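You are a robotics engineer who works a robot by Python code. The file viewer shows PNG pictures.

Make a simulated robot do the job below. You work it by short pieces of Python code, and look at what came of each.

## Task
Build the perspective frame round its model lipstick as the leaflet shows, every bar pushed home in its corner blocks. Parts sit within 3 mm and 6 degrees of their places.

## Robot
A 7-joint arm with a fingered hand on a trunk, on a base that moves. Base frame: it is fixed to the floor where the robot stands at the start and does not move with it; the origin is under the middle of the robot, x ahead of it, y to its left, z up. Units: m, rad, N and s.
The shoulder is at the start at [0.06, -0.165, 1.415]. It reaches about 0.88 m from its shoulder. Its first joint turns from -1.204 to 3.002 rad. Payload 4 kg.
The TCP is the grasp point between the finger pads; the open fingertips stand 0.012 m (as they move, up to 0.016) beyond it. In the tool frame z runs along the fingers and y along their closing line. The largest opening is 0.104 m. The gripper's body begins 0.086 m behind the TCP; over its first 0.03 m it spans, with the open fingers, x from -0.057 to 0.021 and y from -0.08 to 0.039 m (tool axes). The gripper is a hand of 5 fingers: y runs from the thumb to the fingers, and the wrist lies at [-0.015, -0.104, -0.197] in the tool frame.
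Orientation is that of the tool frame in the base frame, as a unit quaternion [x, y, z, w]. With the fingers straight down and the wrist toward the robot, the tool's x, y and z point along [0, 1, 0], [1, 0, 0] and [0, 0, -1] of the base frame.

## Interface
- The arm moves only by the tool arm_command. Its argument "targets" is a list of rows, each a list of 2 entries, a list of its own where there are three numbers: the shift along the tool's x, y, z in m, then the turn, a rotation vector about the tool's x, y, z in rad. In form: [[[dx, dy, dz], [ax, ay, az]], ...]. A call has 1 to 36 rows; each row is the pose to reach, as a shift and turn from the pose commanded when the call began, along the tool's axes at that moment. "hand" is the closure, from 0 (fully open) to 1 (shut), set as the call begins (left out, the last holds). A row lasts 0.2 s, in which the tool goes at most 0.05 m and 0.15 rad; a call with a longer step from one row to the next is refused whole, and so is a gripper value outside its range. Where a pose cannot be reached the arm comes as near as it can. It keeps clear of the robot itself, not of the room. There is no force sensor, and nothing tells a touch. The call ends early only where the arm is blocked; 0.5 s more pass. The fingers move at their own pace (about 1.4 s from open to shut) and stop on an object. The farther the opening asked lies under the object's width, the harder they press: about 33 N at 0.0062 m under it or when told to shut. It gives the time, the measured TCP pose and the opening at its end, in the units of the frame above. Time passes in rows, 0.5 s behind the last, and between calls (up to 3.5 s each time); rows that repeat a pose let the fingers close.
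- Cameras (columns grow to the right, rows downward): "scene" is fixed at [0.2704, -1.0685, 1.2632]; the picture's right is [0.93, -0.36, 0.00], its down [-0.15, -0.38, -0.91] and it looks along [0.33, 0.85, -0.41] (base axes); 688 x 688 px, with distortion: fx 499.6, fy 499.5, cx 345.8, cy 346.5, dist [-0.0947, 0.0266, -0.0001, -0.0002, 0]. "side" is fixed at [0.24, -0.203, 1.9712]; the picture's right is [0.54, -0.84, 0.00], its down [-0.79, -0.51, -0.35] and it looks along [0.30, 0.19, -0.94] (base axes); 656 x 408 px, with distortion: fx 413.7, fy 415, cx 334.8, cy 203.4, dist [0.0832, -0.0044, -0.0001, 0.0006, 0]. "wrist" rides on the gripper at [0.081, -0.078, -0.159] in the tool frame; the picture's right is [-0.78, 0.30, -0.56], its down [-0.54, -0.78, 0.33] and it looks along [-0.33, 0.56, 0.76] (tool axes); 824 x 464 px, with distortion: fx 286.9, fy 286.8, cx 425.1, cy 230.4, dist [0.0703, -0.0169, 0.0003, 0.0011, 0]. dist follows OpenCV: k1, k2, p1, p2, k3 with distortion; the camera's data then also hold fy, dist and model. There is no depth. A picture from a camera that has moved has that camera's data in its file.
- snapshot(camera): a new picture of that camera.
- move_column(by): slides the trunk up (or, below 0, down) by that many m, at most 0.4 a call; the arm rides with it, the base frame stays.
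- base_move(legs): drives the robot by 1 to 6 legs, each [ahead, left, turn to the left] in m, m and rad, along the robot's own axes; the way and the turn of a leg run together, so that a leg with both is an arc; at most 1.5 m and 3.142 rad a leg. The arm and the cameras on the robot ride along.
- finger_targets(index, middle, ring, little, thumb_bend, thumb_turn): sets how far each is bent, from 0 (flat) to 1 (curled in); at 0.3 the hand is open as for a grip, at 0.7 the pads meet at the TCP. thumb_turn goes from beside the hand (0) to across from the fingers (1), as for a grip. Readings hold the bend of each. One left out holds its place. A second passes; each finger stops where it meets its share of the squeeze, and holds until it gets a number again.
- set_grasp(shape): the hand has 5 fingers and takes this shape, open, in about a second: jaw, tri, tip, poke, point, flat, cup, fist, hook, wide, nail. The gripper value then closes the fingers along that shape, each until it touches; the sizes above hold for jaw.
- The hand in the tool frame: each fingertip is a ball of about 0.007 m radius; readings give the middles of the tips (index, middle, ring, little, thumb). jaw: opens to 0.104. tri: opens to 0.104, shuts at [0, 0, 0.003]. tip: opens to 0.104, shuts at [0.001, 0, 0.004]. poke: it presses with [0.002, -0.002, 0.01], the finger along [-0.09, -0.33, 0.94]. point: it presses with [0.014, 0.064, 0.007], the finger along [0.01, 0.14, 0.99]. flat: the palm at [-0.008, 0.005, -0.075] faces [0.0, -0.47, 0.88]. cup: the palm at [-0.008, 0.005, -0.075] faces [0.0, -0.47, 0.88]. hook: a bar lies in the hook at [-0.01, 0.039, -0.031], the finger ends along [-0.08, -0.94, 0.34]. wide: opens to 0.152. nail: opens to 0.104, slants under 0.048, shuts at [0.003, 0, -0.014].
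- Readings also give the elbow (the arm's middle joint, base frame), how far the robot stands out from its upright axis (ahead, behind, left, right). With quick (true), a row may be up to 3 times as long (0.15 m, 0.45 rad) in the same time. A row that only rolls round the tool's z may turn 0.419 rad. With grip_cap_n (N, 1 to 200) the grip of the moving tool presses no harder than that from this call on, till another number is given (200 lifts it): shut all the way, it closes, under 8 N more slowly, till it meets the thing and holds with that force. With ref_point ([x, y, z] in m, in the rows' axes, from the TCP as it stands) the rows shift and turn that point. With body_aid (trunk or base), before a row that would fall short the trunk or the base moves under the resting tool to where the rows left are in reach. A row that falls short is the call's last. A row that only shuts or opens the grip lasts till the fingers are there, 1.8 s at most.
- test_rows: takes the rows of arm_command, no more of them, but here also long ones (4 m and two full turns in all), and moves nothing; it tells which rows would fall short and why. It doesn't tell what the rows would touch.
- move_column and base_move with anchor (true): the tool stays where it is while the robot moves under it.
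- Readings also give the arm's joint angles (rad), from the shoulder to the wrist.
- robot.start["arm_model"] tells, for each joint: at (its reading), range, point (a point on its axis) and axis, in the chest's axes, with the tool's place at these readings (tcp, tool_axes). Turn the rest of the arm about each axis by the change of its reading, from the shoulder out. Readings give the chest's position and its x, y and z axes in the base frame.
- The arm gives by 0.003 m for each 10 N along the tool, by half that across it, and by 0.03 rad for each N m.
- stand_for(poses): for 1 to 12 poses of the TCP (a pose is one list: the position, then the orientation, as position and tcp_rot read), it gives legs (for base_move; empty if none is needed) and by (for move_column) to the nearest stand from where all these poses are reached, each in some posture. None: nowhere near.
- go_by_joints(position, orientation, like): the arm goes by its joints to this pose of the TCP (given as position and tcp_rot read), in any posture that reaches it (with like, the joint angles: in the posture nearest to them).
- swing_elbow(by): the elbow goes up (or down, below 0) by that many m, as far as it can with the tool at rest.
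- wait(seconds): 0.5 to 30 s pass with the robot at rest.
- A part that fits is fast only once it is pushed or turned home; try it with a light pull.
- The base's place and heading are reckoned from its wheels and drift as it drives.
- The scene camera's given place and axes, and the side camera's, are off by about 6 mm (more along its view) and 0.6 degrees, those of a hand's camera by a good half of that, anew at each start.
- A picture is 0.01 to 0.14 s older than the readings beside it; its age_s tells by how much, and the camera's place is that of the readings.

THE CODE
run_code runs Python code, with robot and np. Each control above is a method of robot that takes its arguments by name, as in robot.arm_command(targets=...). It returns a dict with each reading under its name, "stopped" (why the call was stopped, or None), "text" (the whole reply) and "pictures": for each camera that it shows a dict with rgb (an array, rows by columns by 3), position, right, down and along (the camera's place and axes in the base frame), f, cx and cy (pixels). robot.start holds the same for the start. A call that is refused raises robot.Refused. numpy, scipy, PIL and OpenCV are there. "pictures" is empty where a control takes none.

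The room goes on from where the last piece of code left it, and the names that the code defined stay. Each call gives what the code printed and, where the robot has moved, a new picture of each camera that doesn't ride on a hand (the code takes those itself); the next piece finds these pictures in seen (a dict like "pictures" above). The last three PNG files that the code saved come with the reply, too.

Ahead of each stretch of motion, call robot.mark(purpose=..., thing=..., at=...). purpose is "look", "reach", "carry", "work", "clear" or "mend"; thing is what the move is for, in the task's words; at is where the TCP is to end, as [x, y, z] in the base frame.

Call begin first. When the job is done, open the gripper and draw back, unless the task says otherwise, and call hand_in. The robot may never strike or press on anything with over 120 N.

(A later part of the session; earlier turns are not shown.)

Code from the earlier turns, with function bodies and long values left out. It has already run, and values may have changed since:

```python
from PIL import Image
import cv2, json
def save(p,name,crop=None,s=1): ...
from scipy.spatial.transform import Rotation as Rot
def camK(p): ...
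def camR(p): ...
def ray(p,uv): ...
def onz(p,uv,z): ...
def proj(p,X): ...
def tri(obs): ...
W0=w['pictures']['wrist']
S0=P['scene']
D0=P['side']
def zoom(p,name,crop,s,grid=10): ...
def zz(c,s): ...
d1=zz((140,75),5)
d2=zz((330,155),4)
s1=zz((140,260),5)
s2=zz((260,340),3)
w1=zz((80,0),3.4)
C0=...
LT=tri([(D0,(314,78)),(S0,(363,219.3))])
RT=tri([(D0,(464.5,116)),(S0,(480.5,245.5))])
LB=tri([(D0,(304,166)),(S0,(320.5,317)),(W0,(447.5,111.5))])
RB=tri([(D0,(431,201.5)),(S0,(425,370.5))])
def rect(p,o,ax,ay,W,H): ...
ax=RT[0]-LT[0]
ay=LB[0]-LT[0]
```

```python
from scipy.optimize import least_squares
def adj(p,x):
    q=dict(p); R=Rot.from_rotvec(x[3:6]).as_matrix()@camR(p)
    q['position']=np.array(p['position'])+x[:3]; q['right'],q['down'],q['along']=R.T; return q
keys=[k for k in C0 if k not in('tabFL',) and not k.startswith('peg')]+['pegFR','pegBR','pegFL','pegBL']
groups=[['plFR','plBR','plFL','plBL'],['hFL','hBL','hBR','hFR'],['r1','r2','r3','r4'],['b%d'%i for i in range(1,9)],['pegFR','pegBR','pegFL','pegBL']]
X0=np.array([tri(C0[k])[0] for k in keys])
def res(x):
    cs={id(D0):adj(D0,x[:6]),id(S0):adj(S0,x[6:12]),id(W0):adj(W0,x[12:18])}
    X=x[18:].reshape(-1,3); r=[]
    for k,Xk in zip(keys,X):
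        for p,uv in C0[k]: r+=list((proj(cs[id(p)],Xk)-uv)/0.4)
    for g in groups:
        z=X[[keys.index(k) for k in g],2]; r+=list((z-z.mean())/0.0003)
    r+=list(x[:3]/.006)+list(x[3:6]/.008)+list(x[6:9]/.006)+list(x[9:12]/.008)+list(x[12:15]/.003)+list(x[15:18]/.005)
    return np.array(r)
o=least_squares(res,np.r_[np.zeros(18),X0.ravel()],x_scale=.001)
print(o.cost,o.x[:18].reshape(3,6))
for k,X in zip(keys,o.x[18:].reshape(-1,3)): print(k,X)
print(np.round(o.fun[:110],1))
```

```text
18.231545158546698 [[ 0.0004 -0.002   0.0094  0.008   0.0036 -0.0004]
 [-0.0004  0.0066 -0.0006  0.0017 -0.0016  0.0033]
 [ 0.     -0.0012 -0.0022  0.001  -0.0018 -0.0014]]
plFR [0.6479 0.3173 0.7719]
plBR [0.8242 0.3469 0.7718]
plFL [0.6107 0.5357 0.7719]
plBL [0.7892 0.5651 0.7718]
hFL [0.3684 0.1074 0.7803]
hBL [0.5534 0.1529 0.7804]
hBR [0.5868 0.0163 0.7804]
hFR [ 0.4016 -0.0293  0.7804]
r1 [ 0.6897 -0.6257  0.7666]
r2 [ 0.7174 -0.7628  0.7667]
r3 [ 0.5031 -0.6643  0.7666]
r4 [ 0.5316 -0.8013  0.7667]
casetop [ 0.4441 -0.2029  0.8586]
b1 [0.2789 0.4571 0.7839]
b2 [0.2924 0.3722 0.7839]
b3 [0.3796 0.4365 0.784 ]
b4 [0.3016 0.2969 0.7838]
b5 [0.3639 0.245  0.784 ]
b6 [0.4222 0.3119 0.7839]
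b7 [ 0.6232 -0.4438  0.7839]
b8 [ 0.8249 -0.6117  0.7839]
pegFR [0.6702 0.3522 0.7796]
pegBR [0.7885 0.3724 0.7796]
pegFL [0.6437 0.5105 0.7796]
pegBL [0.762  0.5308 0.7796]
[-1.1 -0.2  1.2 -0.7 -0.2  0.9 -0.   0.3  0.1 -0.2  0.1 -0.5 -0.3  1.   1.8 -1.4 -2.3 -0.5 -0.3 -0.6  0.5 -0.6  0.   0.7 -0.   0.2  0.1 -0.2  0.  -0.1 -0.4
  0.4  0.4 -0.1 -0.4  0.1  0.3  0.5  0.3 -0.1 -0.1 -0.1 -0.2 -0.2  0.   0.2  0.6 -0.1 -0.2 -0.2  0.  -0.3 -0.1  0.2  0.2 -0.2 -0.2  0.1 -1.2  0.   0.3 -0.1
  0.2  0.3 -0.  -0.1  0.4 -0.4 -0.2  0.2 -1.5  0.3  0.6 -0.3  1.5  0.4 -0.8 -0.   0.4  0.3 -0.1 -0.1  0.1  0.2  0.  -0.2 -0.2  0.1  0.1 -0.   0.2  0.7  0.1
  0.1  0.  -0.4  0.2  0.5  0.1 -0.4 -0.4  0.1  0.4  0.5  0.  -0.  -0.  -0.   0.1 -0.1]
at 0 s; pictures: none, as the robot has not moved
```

```python
xD,xS,xW=o.x[:6].copy(),o.x[6:12].copy(),o.x[12:18].copy()
Dc,Sc,Wc=adj(D0,xD),adj(S0,xS),adj(W0,xW)
from PIL import ImageDraw
def ortho(p,x0,x1,y0,y1,z,res_,name=None,step=.05):
    H=int((x1-x0)/res_);W=int((y1-y0)/res_)
    xs=x1-(np.arange(H)+.5)*res_; ys=y1-(np.arange(W)+.5)*res_
    X=np.stack([np.repeat(xs,W),np.tile(ys,H),np.full(H*W,z)],1)
    uv=fproj(p,X).reshape(H,W,2).astype('float32')
    im=Image.fromarray(cv2.remap(np.asarray(p['rgb']),uv[...,0],uv[...,1],cv2.INTER_CUBIC))
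    d=ImageDraw.Draw(im)
    for x in np.arange(np.ceil(x0/step)*step,x1,step):
        Y=(x1-x)/res_; d.text((2,Y-5),'%.2f'%x,fill=(255,255,0))
        for y in np.arange(np.ceil(y0/step)*step,y1,step):
            Xp=(y1-y)/res_; d.line([(Xp-3,Y),(Xp+3,Y)],fill=(0,255,255)); d.line([(Xp,Y-3),(Xp,Y+3)],fill=(0,255,255))
    for y in np.arange(np.ceil(y0/step)*step,y1,step): d.text(((y1-y)/res_-12,2),'%.2f'%y,fill=(255,255,0))
    if name: im.save(name)
    return im
def fproj(p,X):
    c=(X-np.array(p['position']))@camR(p); zc=np.maximum(c[...,2],1e-4)
    x=c[...,0]/zc;y=c[...,1]/zc;r2=np.minimum(x*x+y*y,4.0);k1,k2,p1,p2,k3=p['dist']
    f=1+k1*r2+k2*r2*r2+k3*r2**3
    return np.stack([p['f']*(x*f+2*p1*x*y+p2*(r2+2*x*x))+p['cx'],p['fy']*(y*f+p1*(r2+2*y*y)+2*p2*x*y)+p['cy']],-1)
ortho(Dc,0.15,1.1,-0.1,0.7,0.77,0.0008,'a.png')
ortho(Dc,0.25,1.15,-0.85,0.05,0.77,0.0008,'b.png')
zt=0.76
print('tabFL',onz(Dc,d1(28,803),zt),onz(Sc,s1(68,243),zt),onz(Wc,w1(38,606),zt))
print('tabBL',onz(Dc,d1(470,25),zt))
print('front edge',onz(Dc,d2(0,612),zt),onz(Dc,d2(1040,1005),zt))
zoom(S0,'c.png',(0,440,330,688),4,20)
```

```text
tabFL [0.2281 0.4831 0.76  ] [0.2282 0.4662 0.76  ] [0.2265 0.4829 0.76  ]
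tabBL [0.8226 0.6056 0.76  ]
front edge [ 0.3474 -0.1055  0.76  ] [ 0.5095 -0.7915  0.76  ]
at 0 s; pictures: a.png, b.png, c.png
```

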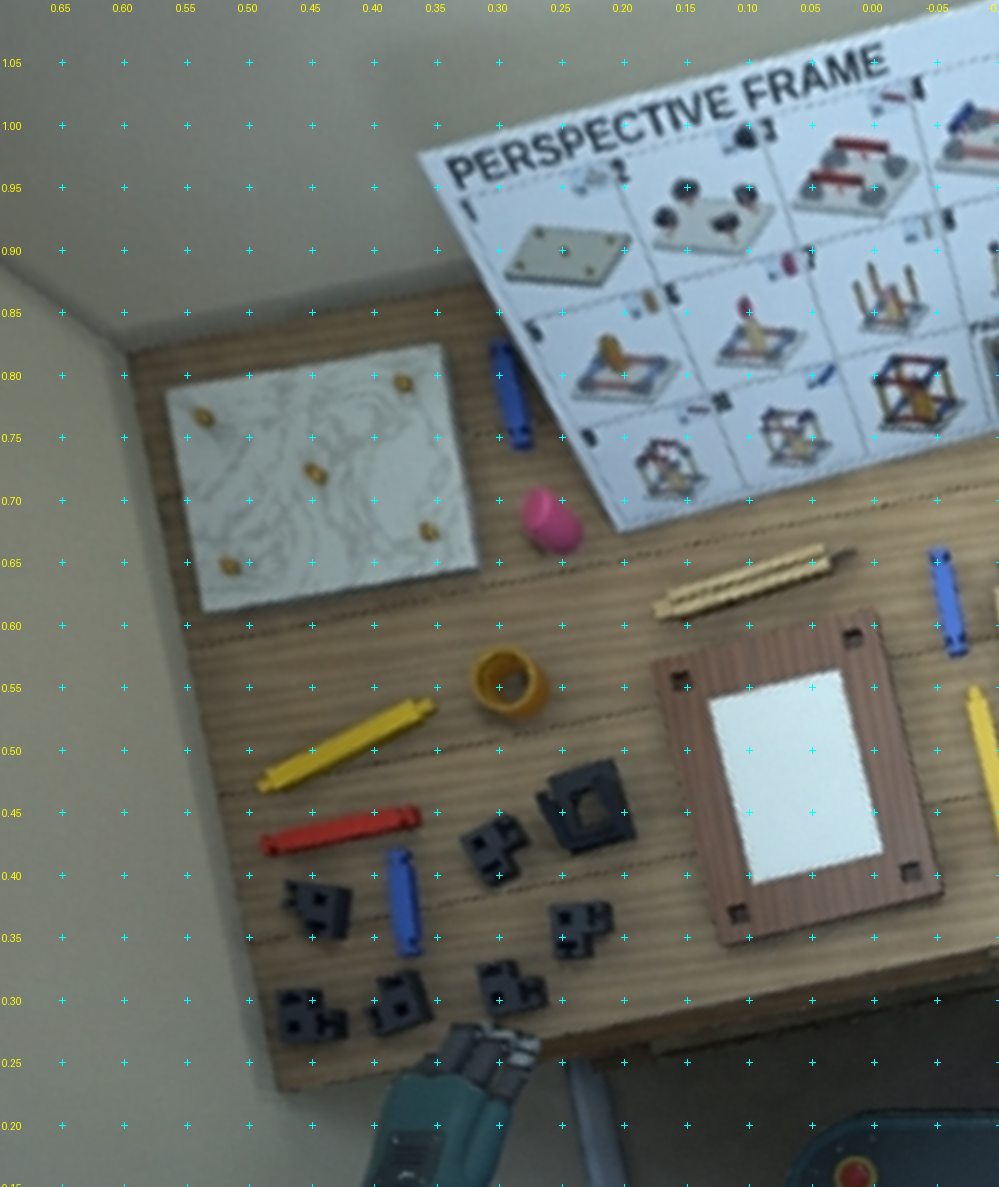

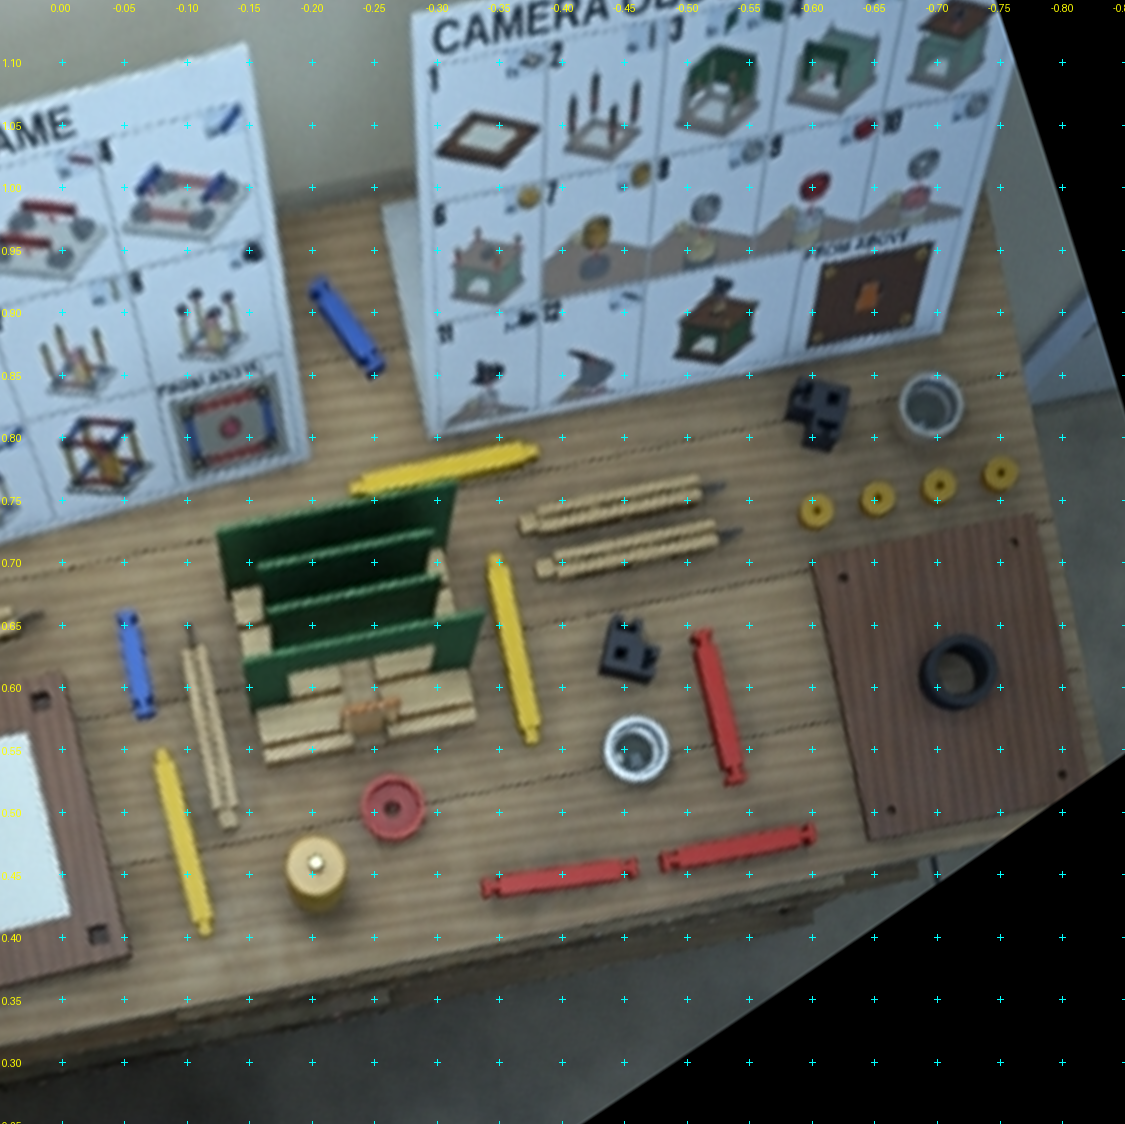

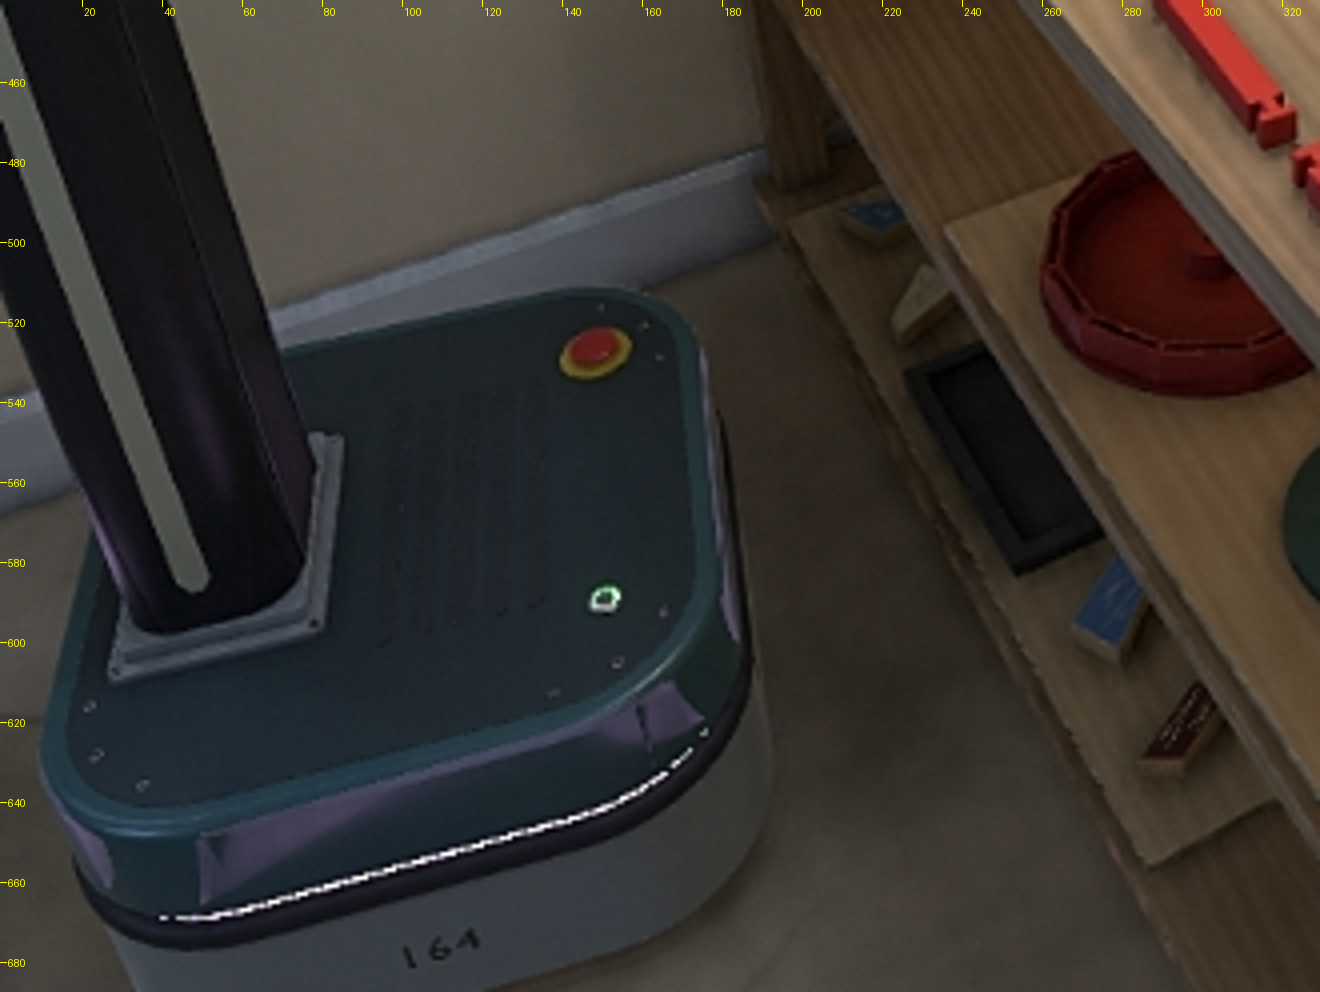

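```python
TH=np.radians(11.5); TO=np.array([0.228,0.483,0]); RT_=Rot.from_euler('z',TH).as_matrix()
def T2B(p): return np.asarray(p,float)@RT_.T+TO
def B2T(p): return (np.asarray(p,float)-TO)@RT_
zoom(D0,'a.png',(170,0,300,120),7,10)
zoom(S0,'b.png',(290,0,380,320),3.5,20)
im=ortho(Wc,0.25,0.47,0.19,0.51,0.784,0.00025,'c.png',0.01)
```

```text
at 0 s; pictures: a.png, b.png, c.png
```

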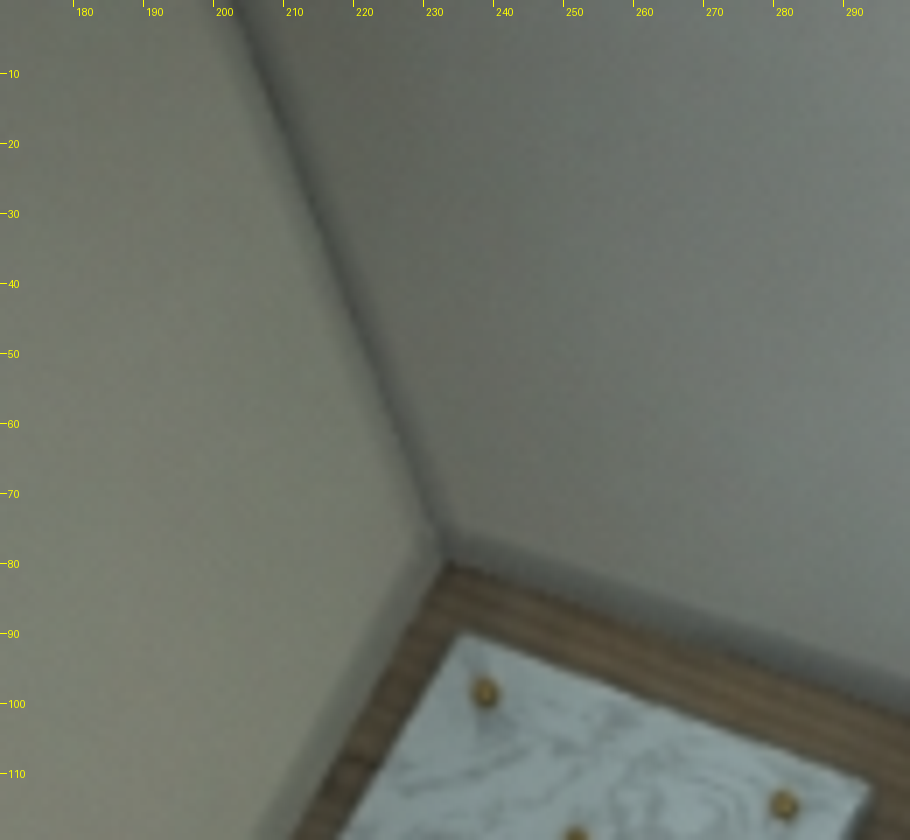

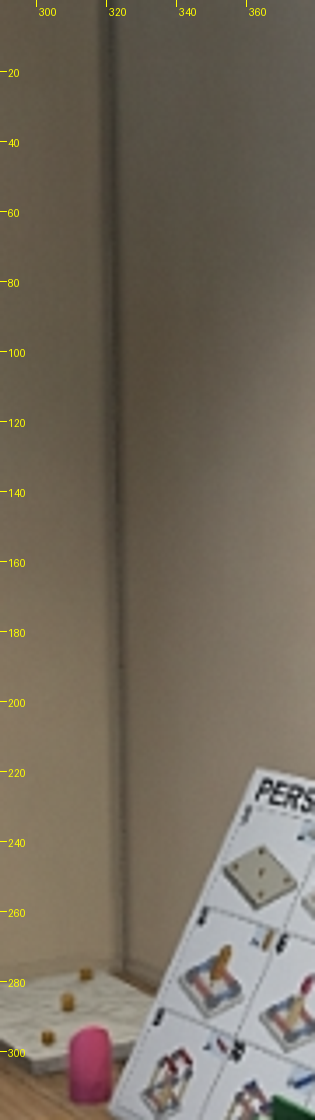

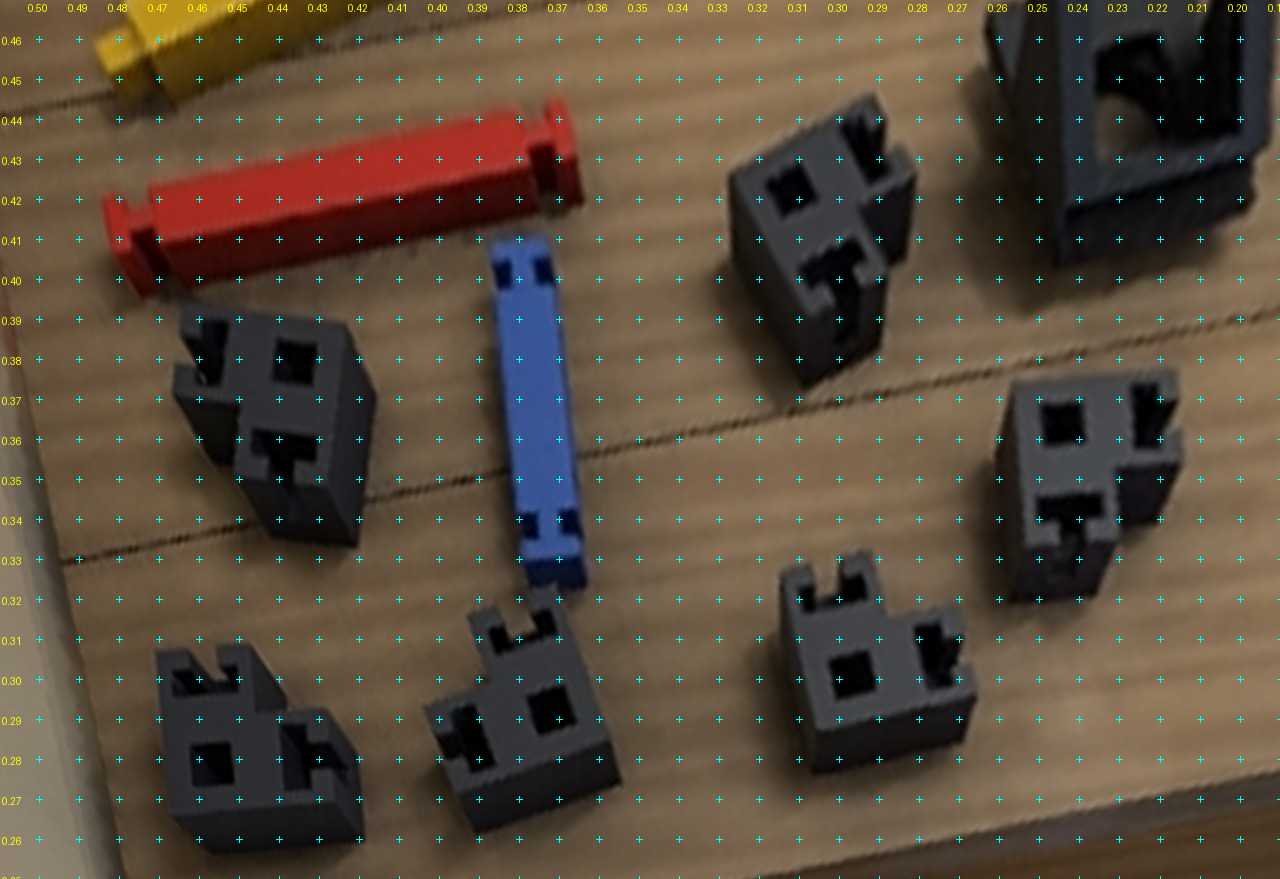

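```python
src = r'''
import numpy as np, cv2
from PIL import Image, ImageDraw
from scipy.spatial.transform import Rotation as Rot
from scipy.ndimage import map_coordinates, gaussian_filter
def HT(R=None,t=None):
    T=np.eye(4)
    if R is not None: T[:3,:3]=R
    if t is not None: T[:3,3]=t
    return T
def Rz(a): return Rot.from_euler('z',a,degrees=True).as_matrix()
def Ry(a): return Rot.from_euler('y',a,degrees=True).as_matrix()
def Rx(a): return Rot.from_euler('x',a,degrees=True).as_matrix()
def ap(T,X): return np.asarray(X,float)@T[:3,:3].T+T[:3,3]
inv=np.linalg.inv
def dT(x): return HT(Rot.from_rotvec(x[3:6]).as_matrix(),x[:3])
def lT(T): return np.r_[T[:3,3],Rot.from_matrix(T[:3,:3]).as_rotvec()]
def cproj(p,c):
    zc=np.maximum(c[...,2],1e-4)
    x=c[...,0]/zc;y=c[...,1]/zc;r2=np.minimum(x*x+y*y,4.0);k1,k2,p1,p2,k3=p['dist']
    f=1+k1*r2+k2*r2*r2+k3*r2**3
    return np.stack([p['f']*(x*f+2*p1*x*y+p2*(r2+2*x*x))+p['cx'],p['fy']*(y*f+p1*(r2+2*y*y)+2*p2*x*y)+p['cy']],-1)
class Model:
    """boxes (add/sub) whose coordinates are linear in the parameters (mm); cyl: list of (r,z0,z1) round z"""
    def __init__(s,par,fn,step=1.5):
        s.names=list(par); s.v=np.array([par[k] for k in s.names],float); s.fn=fn; s.step=step; s.build()
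    def par(s): return dict(zip(s.names,np.round(s.v,2)))
    def set(s,**k):
        for a,b in k.items(): s.v[s.names.index(a)]=b
        s.build()
    def build(s):
        n=len(s.v); E=np.eye(n)
        class B: pass
        b=B()
        for i,k in enumerate(s.names): setattr(b,k,E[i])
        b.o=np.zeros(n)
        r=s.fn(b); add,sub=r[0],r[1]; s.cyl=r[2] if len(r)>2 else []
        S=[];D=[];s.boxes=np.zeros((0,2,3))
        if add:
            cuts=[]
            for a in range(3):
                d={}
                for bx in add+sub:
                    for f in bx[2*a:2*a+2]: d.setdefault(round(float(f@s.v),5),f)
                ks=sorted(d); cuts.append((np.array(ks),np.array([d[k] for k in ks])))
            cen=np.stack(np.meshgrid(*[(c[0][1:]+c[0][:-1])/2 for c in cuts],indexing='ij'),-1)
            def ins(bx):
                q=np.sort((np.array(bx)@s.v).reshape(3,2),1); return ((cen>q[:,0])&(cen<q[:,1])).all(-1)
            occ=np.zeros(cen.shape[:3],bool)
            for bx in add: occ|=ins(bx)
            for bx in sub: occ&=~ins(bx)
            O=np.pad(occ,1).astype(int)
            for a in range(3):
                b1,b2=[i for i in range(3) if i!=a]; Q=np.transpose(O,(a,b1,b2))
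                cnt=Q[:,:-1,:-1]+Q[:,1:,:-1]+Q[:,:-1,1:]+Q[:,1:,1:]; e=(cnt%2==1)
                for j in range(e.shape[1]):
                    for k in range(e.shape[2]):
                        dd=np.diff(e[:,j,k].astype(int))
                        for i0,i1 in zip(np.where(dd==1)[0],np.where(dd==-1)[0]):
                            L=cuts[a][0][i1]-cuts[a][0][i0]; m=max(1,int(round((L-2.0)/s.step))+1) if L>2.5 else 1
                            for t in (np.linspace(1.0/L,1-1.0/L,m) if m>1 else [.5]):
                                M=np.zeros((3,n)); M[a]=cuts[a][1][i0]*(1-t)+cuts[a][1][i1]*t; M[b1]=cuts[b1][1][j]; M[b2]=cuts[b2][1][k]
                                S.append(M); D.append(np.eye(3)[a])
            bs=[]; oc=occ.copy()
            for i,j,k in np.argwhere(occ):
                if not oc[i,j,k]: continue
                i1,j1,k1=i+1,j+1,k+1
                while k1<oc.shape[2] and oc[i,j,k1]: k1+=1
                while j1<oc.shape[1] and oc[i,j1,k:k1].all(): j1+=1
                while i1<oc.shape[0] and oc[i1,j:j1,k:k1].all(): i1+=1
                oc[i:i1,j:j1,k:k1]=False
                bs.append([[cuts[0][0][i],cuts[1][0][j],cuts[2][0][k]],[cuts[0][0][i1],cuts[1][0][j1],cuts[2][0][k1]]])
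            s.boxes=np.array(bs)/1000
        for c in s.cyl:
            r_,z0,z1=c[:3]; m=max(12,int(2*np.pi*(r_@s.v)/s.step))
            for z in ([z0,z1] if len(c)==3 else [[z0,z1][i] for i in c[3]]):
                for a in np.arange(m)*2*np.pi/m:
                    S.append(np.array([r_*np.cos(a),r_*np.sin(a),z])); D.append(np.array([-np.sin(a),np.cos(a),0]))
        s.S=np.array(S)/1000; s.D=np.array(D)
    def samples(s,c):
        S,D=[s.S],[s.D]
        for cy in s.cyl:
            r_,z0,z1=cy[:3]; r=r_@s.v/1000; d=np.hypot(c[0],c[1])
            if d<=r: continue
            a0=np.arctan2(c[1],c[0]); da=np.arccos(r/d); m=max(2,int(abs((z1-z0)@s.v)/s.step))
            for a in(a0+da,a0-da):
                S.append(np.array([[r_*np.cos(a),r_*np.sin(a),z0*(1-t)+z1*t] for t in (np.arange(m)+.5)/m])/1000); D.append(np.tile([0,0,1.],(m,1)))
        return np.concatenate(S),np.concatenate(D)
    def hides(s,X,c,grow=0.):
        d=c-X; L=np.linalg.norm(d,axis=1); d=d/L[:,None]; d=np.where(abs(d)<1e-9,1e-9,d); h=np.zeros(len(X),bool)
        if len(s.boxes):
            t0=(s.boxes[None,:,0]-grow-X[:,None])/d[:,None]; t1=(s.boxes[None,:,1]+grow-X[:,None])/d[:,None]
            tn=np.minimum(t0,t1).max(-1); tf=np.maximum(t0,t1).min(-1)
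            h|=((np.minimum(tf,L[:,None])-np.maximum(tn,0))>2e-5).any(1)
        for cy in s.cyl:
            r,z0,z1=[f@s.v/1000 for f in cy[:3]]; r=r+grow-2e-5
            a=d[:,0]**2+d[:,1]**2; b=(X[:,:2]*d[:,:2]).sum(1); cc=(X[:,:2]**2).sum(1)-r*r; ds=b*b-a*cc; q=np.sqrt(np.maximum(ds,0))
            ta,tb=(z0-grow-X[:,2])/d[:,2],(z1+grow-X[:,2])/d[:,2]
            tn=np.maximum(np.maximum((-b-q)/a,np.minimum(ta,tb)),0); tf=np.minimum(np.minimum((-b+q)/a,np.maximum(ta,tb)),L)
            h|=(ds>0)&(tf-tn>2e-5)
        return h
def caps_hide(X,c,caps):
    h=np.zeros(len(X),bool)
    for a,b,r in caps:
        m=max(2,int(np.linalg.norm(np.array(b)-a)/(r*.5))+1)
        for t in np.linspace(0,1,m):
            q=np.array(a)*(1-t)+np.array(b)*t; d=c-X; u=np.clip(((q-X)*d).sum(1)/(d*d).sum(1),0,1)
            h|=np.linalg.norm(X+u[:,None]*d-q,axis=1)<r
    return h
def visible(p,Tc,m,T,others=(),caps=(),mask=None):
    c=ap(inv(T),Tc[:3,3]); S,D=m.samples(c); X=S@m.v; ok=~m.hides(X,c); Xw=ap(T,X)
    for m2,T2 in others:
        Ti=inv(T2); ok&=~m2.hides(ap(Ti,Xw),ap(Ti,Tc[:3,3]))
    if len(caps): ok&=~caps_hide(Xw,Tc[:3,3],caps)
    M=inv(Tc)@T; Xc=ap(M,X); uv=cproj(p,Xc); H,W=p['rgb'].shape[:2]
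    ok&=(Xc[:,2]>.02)&(uv[:,0]>4)&(uv[:,0]<W-5)&(uv[:,1]>4)&(uv[:,1]<H-5)&((Xc[:,0]**2+Xc[:,1]**2)<3.2*Xc[:,2]**2)
    if mask is not None: ok&=~mask[np.clip(uv[:,1].round().astype(int),0,H-1),np.clip(uv[:,0].round().astype(int),0,W-1)]
    t=cproj(p,ap(M,X+D*5e-4))-uv; t/=np.linalg.norm(t,axis=1)[:,None]+1e-12
    return S[ok],uv[ok],t[ok]
def prep(p):
    if '_f' not in p:
        f=np.asarray(p['rgb']).astype(float); p['_f']=np.stack([gaussian_filter(f[...,i],0.55) for i in range(3)])
    return p['_f']
def measure(p,uv,t,r,gmin=2.5):
    F=prep(p); n=np.c_[-t[:,1],t[:,0]]; ss=np.arange(-r-.75,r+.76,.25)
    pts=uv[:,None,None]+ss[None,:,None,None]*n[:,None,None]+np.array([-.9,0,.9])[None,None,:,None]*t[:,None,None]
    pr=np.stack([map_coordinates(F[i],[pts[...,1],pts[...,0]],order=1,mode='nearest').mean(2) for i in range(3)],-1)
    g=np.sqrt(((pr[:,4:]-pr[:,:-4])**2).mean(-1)); s2=ss[2:-2]
    g=gaussian_filter(g,(0,1.0),mode='nearest')
    pk=(g[:,1:-1]>=g[:,:-2])&(g[:,1:-1]>g[:,2:])&(g[:,1:-1]>gmin)
    sc=np.where(pk,np.sqrt(g[:,1:-1])*np.exp(-.5*(s2[1:-1]/(r*.7))**2),0); k=sc.argmax(1)+1; i=np.arange(len(uv))
    a,b,c=g[i,k-1],g[i,k],g[i,k+1]; off=s2[k]+.25*.5*(a-c)/np.minimum(a-2*b+c,-1e-9)
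    w=np.where(sc.max(1)>0,np.minimum(b/10,1),0); off=np.where(w>0,off,0)
    return uv+off[:,None]*n,n,w
def gn(x,state,prior=None,radii=(4,3,2,1.5,1.2,1.2),eps=None,sig=.35,after=None,gmin=2.5):
    """state(x)-> list of dict(p,Tc,m,T,[v],[others],[caps],[mask],[wt])"""
    x=np.array(x,float); eps=np.full(len(x),1e-5) if eps is None else eps
    for r in radii:
        if after: after(x)
        st=state(x); ob=[]
        for s in st:
            S,uv,t=visible(s['p'],s['Tc'],s['m'],s['T'],s.get('others',()),s.get('caps',()),s.get('mask'))
            if len(S)==0: ob.append(None); continue
            q,n,w=measure(s['p'],uv,t,r,gmin); ob.append((S,q,n,w*s.get('wt',1)))
        def rr(x):
            out=[]
            for s,o in zip(state(x),ob):
                if o is None: continue
                X=o[0]@s.get('v',s['m'].v); out.append(((cproj(s['p'],ap(inv(s['Tc'])@s['T'],X))-o[1])*o[2]).sum(1))
            return np.concatenate(out)
        w0=np.concatenate([o[3] for o in ob if o is not None])
        e=rr(x); J=np.stack([(rr(x+np.eye(len(x))[i]*eps[i])-e)/eps[i] for i in range(len(x))],1)
        if prior: pe=prior(x); PJ=np.stack([(prior(x+np.eye(len(x))[i]*eps[i])-pe)/eps[i] for i in range(len(x))],1)
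        dx=np.zeros(len(x))
        for it in range(8):
            ee=e+J@dx; c=max(.35,r*.3); w=w0/(1+(ee/c)**2)/sig**2/3
            A=J.T@(J*w[:,None]); b=J.T@(w*e)
            if prior: A=A+PJ.T@PJ; b=b+PJ.T@pe
            dx=-np.linalg.solve(A+1e-9*np.diag(np.diag(A))+1e-12*np.eye(len(x)),b)
        x=x+dx
    ee=e+J@dx; g=w0>0
    if after: after(x)
    return x,dict(n=int(g.sum()),N=len(g),inl=int((g&(abs(ee)<.5)).sum()),med=round(float(np.median(abs(ee[g]))),3),sd=np.sqrt(np.diag(np.linalg.pinv(A))))
def overlay(items,name=None,crop=None,s=None,pad=12,both=False):
    p=items[0]['p']; U=[visible(p,i['Tc'],i['m'],i['T'],i.get('others',()),i.get('caps',()),i.get('mask'))[1] for i in items]; A=np.concatenate(U); H,W=p['rgb'].shape[:2]
    if crop is None: crop=(int(max(0,A[:,0].min()-pad)),int(max(0,A[:,1].min()-pad)),int(min(W,A[:,0].max()+pad)),int(min(H,A[:,1].max()+pad)))
    if s is None: s=max(1,int(min((700 if both else 1300)/(crop[2]-crop[0]),900/(crop[3]-crop[1]))))
    g=(255*(np.asarray(p['rgb'])/255.)**.7).astype('uint8')
    im=Image.fromarray(g).crop(crop); im=im.resize((int(im.width*s),int(im.height*s)),Image.BICUBIC); raw=im.copy(); d=ImageDraw.Draw(im)
    for k,u in enumerate(U):
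        for a in (u-crop[:2]+.5)*s: d.rectangle([a[0]-.6,a[1]-.6,a[0]+.6,a[1]+.6],fill=[(0,255,0),(0,255,255),(255,0,255),(255,255,255)][k%4])
    if both: im=Image.fromarray(np.hstack([np.array(raw),np.array(im)]))
    if name: im.save(name)
    return im
def tile(ims,name,W=1400):
    rows=[[]];x=0
    for i in ims:
        if x+i.width>W and rows[-1]: rows.append([]);x=0
        rows[-1].append(i);x+=i.width
    o=Image.new('RGB',(max(sum(i.width for i in r) for r in rows),sum(max(i.height for i in r) for r in rows)));y=0
    for r in rows:
        x=0
        for i in r: o.paste(i,(x,y));x+=i.width
        y+=max(i.height for i in r)
    o.save(name)
'''
open('vis.py','w').write(src); exec(src)
def fblock(b):
    # origin: hole axis at the top face; arms along +x,+y ; z up
    add=[(-b.a,b.L,-b.a,b.a,-b.H,b.o),(-b.a,b.a,-b.a,b.L,-b.H,b.o)]
    sub=[(-b.h,b.h,-b.h,b.h,-b.H,b.o),(b.s0,b.s1,-b.tw,b.tw,-b.d,b.o),(b.s1,b.L,-b.nw,b.nw,-b.d,b.o),(-b.tw,b.tw,b.s0,b.s1,-b.d,b.o),(-b.nw,b.nw,b.s1,b.L,-b.d,b.o)]
    return add,sub
BL=Model(dict(a=12,L=29,H=26,h=5.3,s0=18,s1=24,tw=8,nw=3.6,d=14),fblock)
def fbar(b):
    # origin: middle of top face, along x
    return [(-b.b,b.b,-b.w,b.w,-b.H,b.o),(-b.e,b.e,-b.nw,b.nw,-b.H,b.o),(b.n,b.e,-b.w,b.w,-b.H,b.o),(-b.e,-b.n,-b.w,b.w,-b.H,b.o)],[]
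RED=Model(dict(b=50.5,n=56.5,e=61.5,w=7,nw=3,H=14),fbar,2); BLU=Model(dict(b=30.5,n=36.5,e=41.5,w=7,nw=3,H=14),fbar,2)
def fpost(b):
    # origin: middle, along z
    return [(-b.w,b.w,-b.w,b.w,-b.b,b.b),(-b.t,b.t,-b.t,b.t,-b.e,b.e)],[]
YEL=Model(dict(b=63,e=75,w=7,t=5),fpost,2)
def TC(p): return HT(camR(p),p['position'])
blk={'b1':(0.279,0.457,-88),'b2':(0.2925,0.372,22),'b3':(0.3795,0.436,82),'b4':(0.3015,0.297,-77),'b5':(0.364,0.2445,-178),'b6':(0.422,0.312,-152)}
its=[dict(p=Wc,Tc=TC(Wc),m=BL,T=HT(Rz(a),[x,y,.784])) for x,y,a in blk.values()]
overlay(its,'a.png')
for nm,(pp,uvs) in dict(side=(Dc,[(204,0),(232.5,75)]),scene=(Sc,[(321,20),(325,270)])).items():
    print(nm,[B2T(pp['position'])[:2],(ray(pp,uvs)@RT_)[:,:2]])
a=B2T(Dc['position'])[:2];b=B2T(Sc['position'])[:2];da=(ray(Dc,(215,32))[0]@RT_)[:2];db=(ray(Sc,(324.5,200))[0]@RT_)[:2]
t=np.linalg.solve(np.c_[da,-db],b-a);print('corner',a+t[0]*da)
```

```text
side [array([-0.1251, -0.6766]), array([[0.5498, 0.5072],
       [0.4707, 0.434 ]])]
scene [array([-0.2668, -1.5223]), array([[0.4909, 0.8532],
       [0.4819, 0.8356]])]
corner [0.624  0.0188]
at 0 s; pictures: a.png
```

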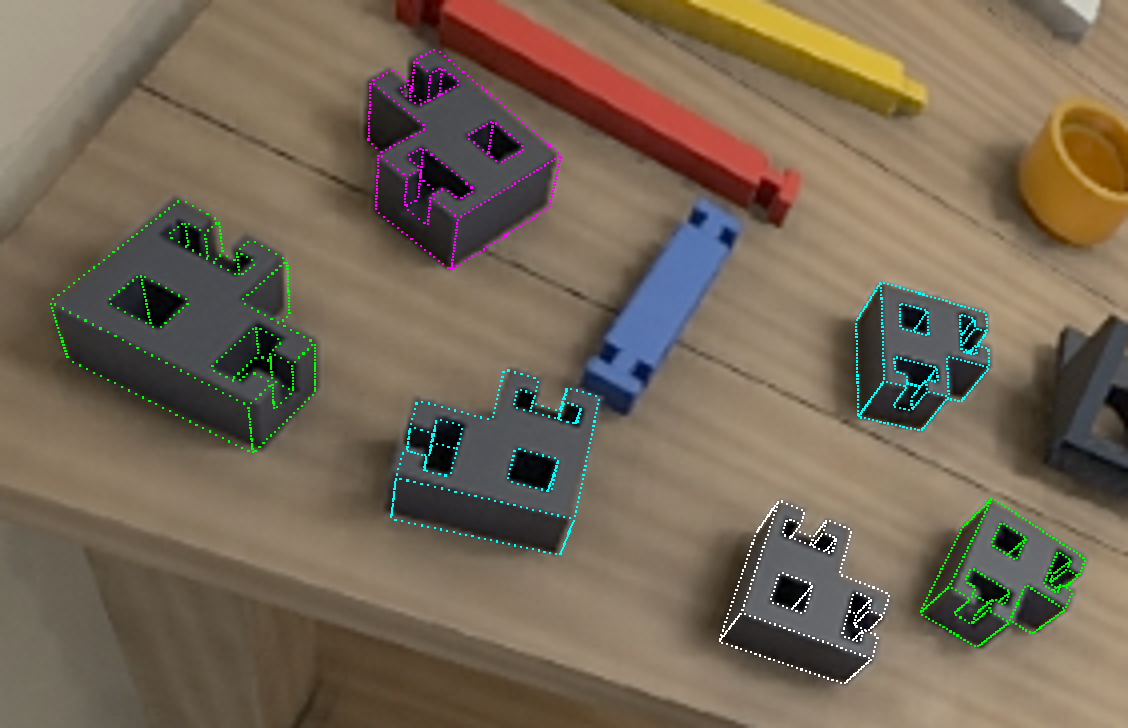

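```python
AM=robot.start['arm_model']; q0=np.array(AM['at']); QR=np.array(AM['range']); AP=np.array(AM['point']); AX=np.array(AM['axis']); AX/=np.linalg.norm(AX,axis=1)[:,None]
u_,_,v_=np.linalg.svd(np.array(AM['tool_axes']).T); T0=HT(u_@v_,AM['tcp'])
def rod(a,t):
    K=np.array([[0,-a[2],a[1]],[a[2],0,-a[0]],[-a[1],a[0],0]]); return np.eye(3)+np.sin(t)*K+(1-np.cos(t))*K@K
def fk(q):
    T=np.eye(4); ps=[];as_=[]
    for i in range(7):
        ps.append(ap(T,AP[i])); as_.append(T[:3,:3]@AX[i]); R=rod(AX[i],q[i]-q0[i]); T=T@HT(R,AP[i]-R@AP[i])
    return T@T0,np.array(ps),np.array(as_)
Tz,ps,axs=fk(np.zeros(7)); print(Tz,ps,axs,sep='\n')
st=robot.start
def pose(r): return HT(Rot.from_quat(r['tcp_rot']).as_matrix(),r['position'])
Tt=pose(st)
def drawpts(p,pts,crop,s,name):
    im=zoom(p,name,crop,s,0); d=ImageDraw.Draw(im)
    for X in pts:
        a=(proj(p,X)-crop[:2]+.5)*s; d.ellipse([a[0]-3,a[1]-3,a[0]+3,a[1]+3],outline=(255,0,0))
    im.save(name)
pts=list(ap(Tt,np.array(st['fingertips'])))+[ap(Tt,[0,0,0]),ap(Tt,[-.015,-.104,-.197]),ap(Tt,[.081,-.078,-.159]),np.array(st['elbow']),ap(Tt,[-0.008,0.005,-0.075])]
drawpts(Sc,pts,(0,140,180,290),7,'a.png'); drawpts(Dc,pts,(50,230,230,408),6,'b.png')
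drawpts(Wc,pts[:6],(340,150,680,440),3.5,'c.png')
```

```text
[[-0.      0.7987 -0.6017  0.0248]
 [ 1.      0.0001  0.     -0.15  ]
 [ 0.0001 -0.6017 -0.7987 -0.8804]
 [ 0.      0.      0.      1.    ]]
[[ 0.0598 -0.0951 -0.0001]
 [ 0.0598 -0.1651 -0.0001]
 [ 0.0599 -0.1651 -0.1021]
 [ 0.0799 -0.1651 -0.3401]
 [ 0.06   -0.1651 -0.4425]
 [ 0.06   -0.165  -0.66  ]
 [ 0.06   -0.165  -0.715 ]]
[[ 0.     -1.      0.    ]
 [-1.      0.     -0.0001]
 [ 0.0001 -0.     -1.    ]
 [-0.     -1.      0.    ]
 [ 0.0001  0.     -1.    ]
 [ 0.     -1.     -0.    ]
 [ 0.0002  0.0001 -1.    ]]
at 0 s; pictures: a.png, b.png, c.png
```

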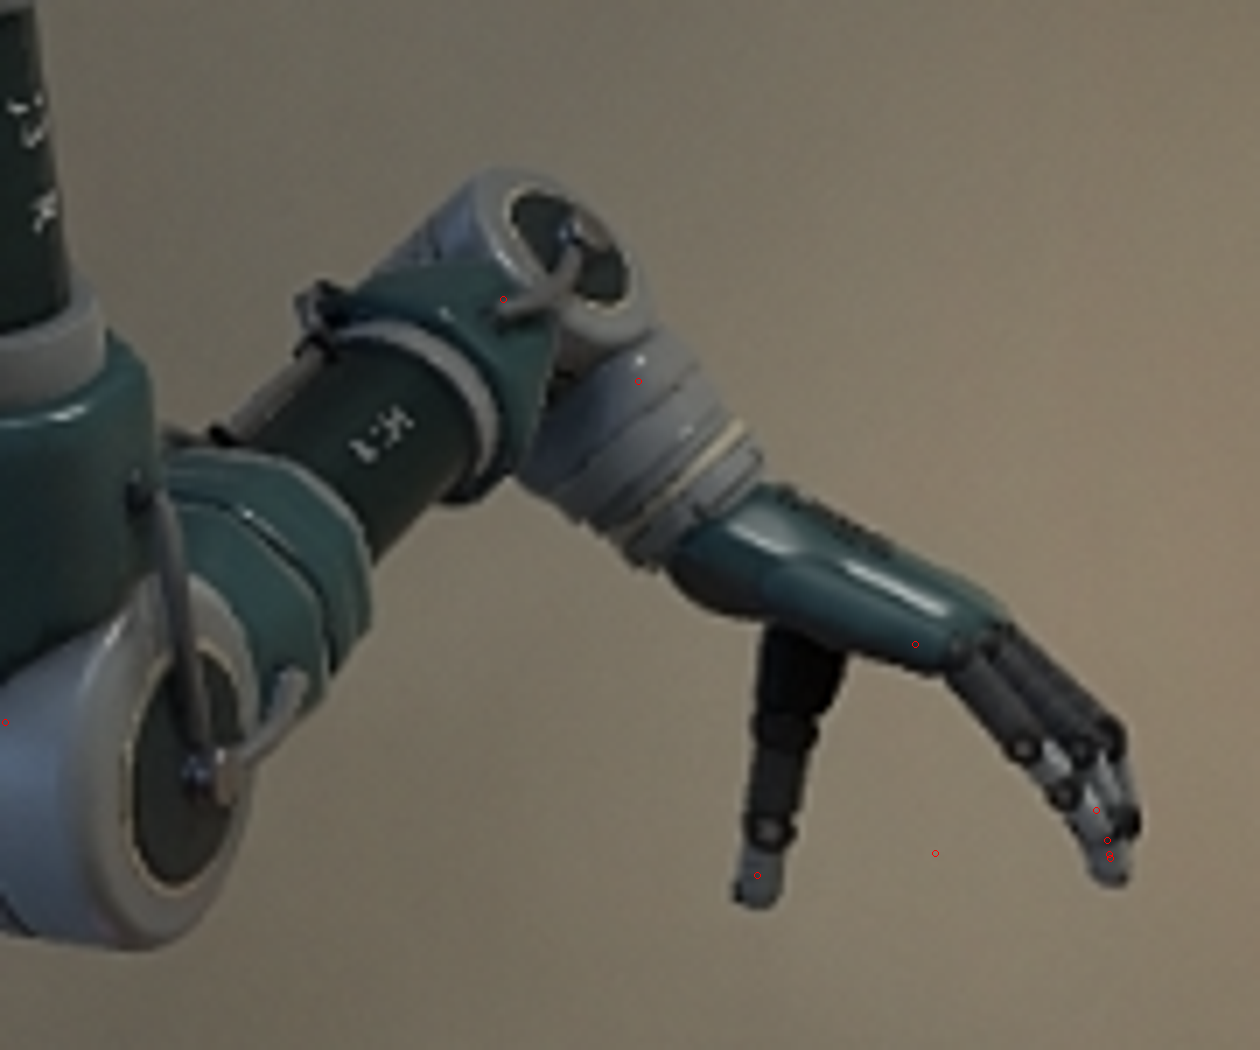

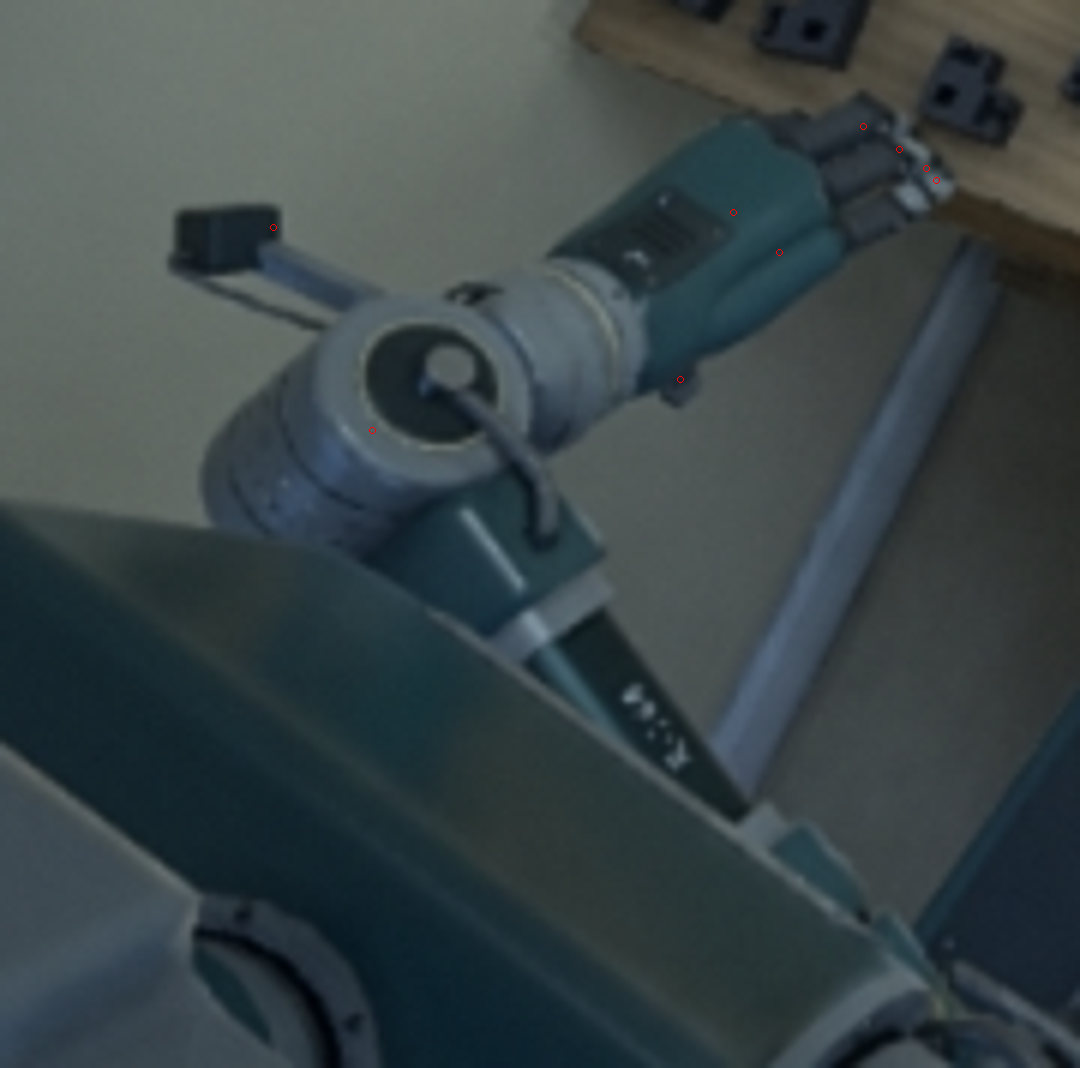

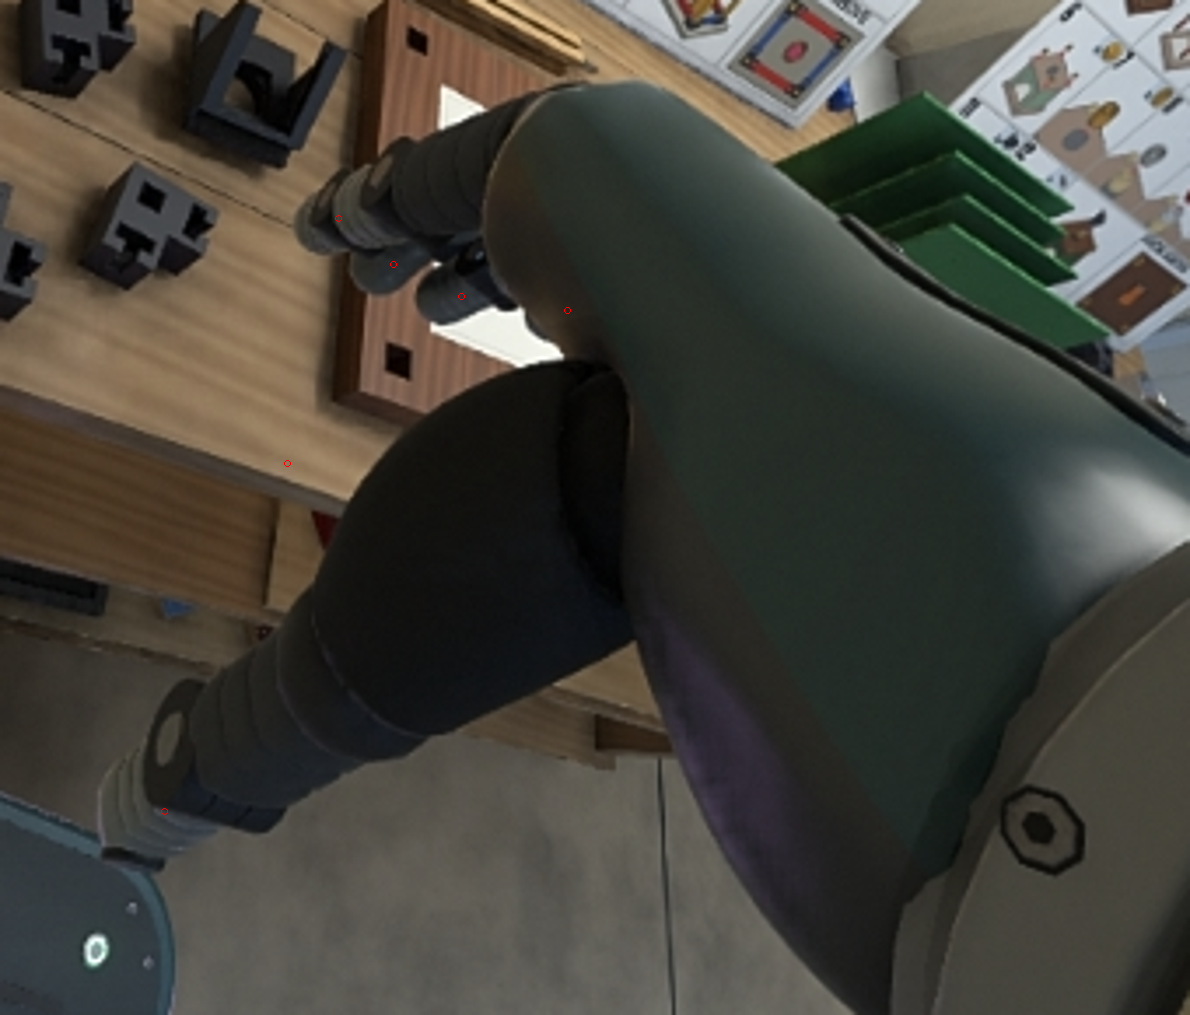

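```python
TB=HT(RT_,TO)   # table frame -> base frame
def t3(obs): X,e=tri(obs); return np.round(B2T(X),3),np.abs(np.array(e)).max()
print('L1',t3([(Dc,(314,78)),(Sc,(363,219.3))]),t3([(Dc,(464.5,116)),(Sc,(480.5,245.5))]),t3([(Dc,(304,166)),(Sc,(320.5,317)),(Wc,(447.5,111.5))]),t3([(Dc,(431,201.5)),(Sc,(425,370.5))]))
print('L2',t3([(Dc,(503,129)),(Sc,(517.5,256))]),t3([(Dc,d2(527,236)),(Sc,s2(583,147))]),t3([(Dc,d2(1113,435)),(Sc,s2(1174,486))]))
print('green',t3([(Dc,d2(243,326)),(Sc,s1(950,309))]),t3([(Dc,d2(495,420)),(Sc,s1(1209,459))]),t3([(Dc,d2(283,203)),(Sc,s1(1143,266))]),t3([(Dc,d2(532,288)),(Sc,(421.5,339.5))]))
print('mirrorholder',t3([(Wc,w1(1122,511)),(Sc,s1(486,216))]))
print('tip top',t3([(Wc,w1(1268,262)),(Sc,s1(888,168)),(Dc,d1(770,372))]))
# lower shelves' front edge
def edge_u(p,uvs):
    o=B2T(p['position']); d=ray(p,uvs)@RT_; return o,d
for nm,uv in dict(shelf1=[(175,406),(232,520)],shelf2=[(188,484),(298,687)]).items():
    o,d=edge_u(Sc,uv); print(nm,[np.round(o+di*((0.02-o[0])/di[0]),3) for di in d])
print('shelf1 corner',t3([(Sc,(175,406.3)),(Wc,w1(297,897))]))
def tool(p,psi,tilt=0,lean=0):
    # table frame; psi heading of tool y; tilt about tool y (+: hand leans to tool +x); lean about tool x
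    R0=np.array([[0,1,0],[1,0,0],[0,0,-1.]]).T
    return HT(Rz(psi)@R0@Ry(-tilt)@Rx(lean),p)
def p7(T): B=TB@T; return list(B[:3,3])+list(Rot.from_matrix(B[:3,:3]).as_quat())
pegs={k:B2T(X) for k,X in zip(keys,o_x)} if False else None
for k,X in dict(FR=[0.6702,0.3522,0.7796],BR=[0.7885,0.3724,0.7796],FL=[0.6437,0.5105,0.7796],BL=[0.762,0.5308,0.7796]).items(): print(k,B2T(X))
ps_=[tool([0.43,-0.06,.8],90),tool([0.53,-0.07,.8],90,20),tool([0.52,-0.22,.8],0),tool([0.41,-0.21,.8],0),tool([0.05,-0.2,.8],0)]
print(robot.stand_for(poses=[p7(T) for T in ps_]))
print(robot.stand_for(poses=[p7(T) for T in ps_[1:2]]))
print(robot.stand_for(poses=[p7(tool([0.53,-0.07,.8],90,0))]))
```

```text
L1 (array([ 0.536, -0.349,  1.021]), np.float64(0.1)) (array([ 0.562, -0.769,  1.024]), np.float64(0.1)) (array([ 0.387, -0.359,  0.761]), np.float64(0.2)) (array([ 0.415, -0.779,  0.762]), np.float64(0.1))
L2 (array([ 0.56 , -0.872,  1.022]), np.float64(0.3)) (array([ 0.41 , -0.876,  0.762]), np.float64(0.0)) (array([ 0.411, -1.297,  0.765]), np.float64(0.3))
green (array([ 0.221, -0.693,  0.891]), np.float64(0.4)) (array([ 0.222, -0.87 ,  0.89 ]), np.float64(0.5)) (array([ 0.317, -0.692,  0.89 ]), np.float64(0.2)) (array([ 0.318, -0.868,  0.891]), np.float64(0.0))
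mirrorholder (array([ 0.175, -0.269,  0.817]), np.float64(0.1))
tip top (array([ 0.401, -0.322,  0.82 ]), np.float64(1.6))
shelf1 [array([0.02 , 0.009, 0.396]), array([ 0.02 , -0.503,  0.301])]
shelf2 [array([0.02 , 0.016, 0.058]), array([ 0.02 , -0.859,  0.054])]
shelf1 corner (array([ 0.015, -0.016,  0.41 ]), np.float64(0.2))
FR [ 0.4072 -0.2163  0.7796]
BR [ 0.5272 -0.2201  0.7796]
FL [ 0.4128 -0.0559  0.7796]
BL [ 0.5328 -0.0596  0.7796]
{'stopped': None, 'text': 'legs: [[0.075, 0.0, 0.0], [0.0, 0.0, 1.571]]\nby: -0.6', 'legs': [[0.075, 0.0, 0.0], [0.0, 0.0, 1.571]], 'by': -0.6, 'pictures': {}}
{'stopped': None, 'text': 'legs: None\nby: None', 'legs': None, 'by': None, 'pictures': {}}
{'stopped': None, 'text': 'legs: None\nby: None', 'legs': None, 'by': None, 'pictures': {}}
at 0 s; pictures: scene, side
```

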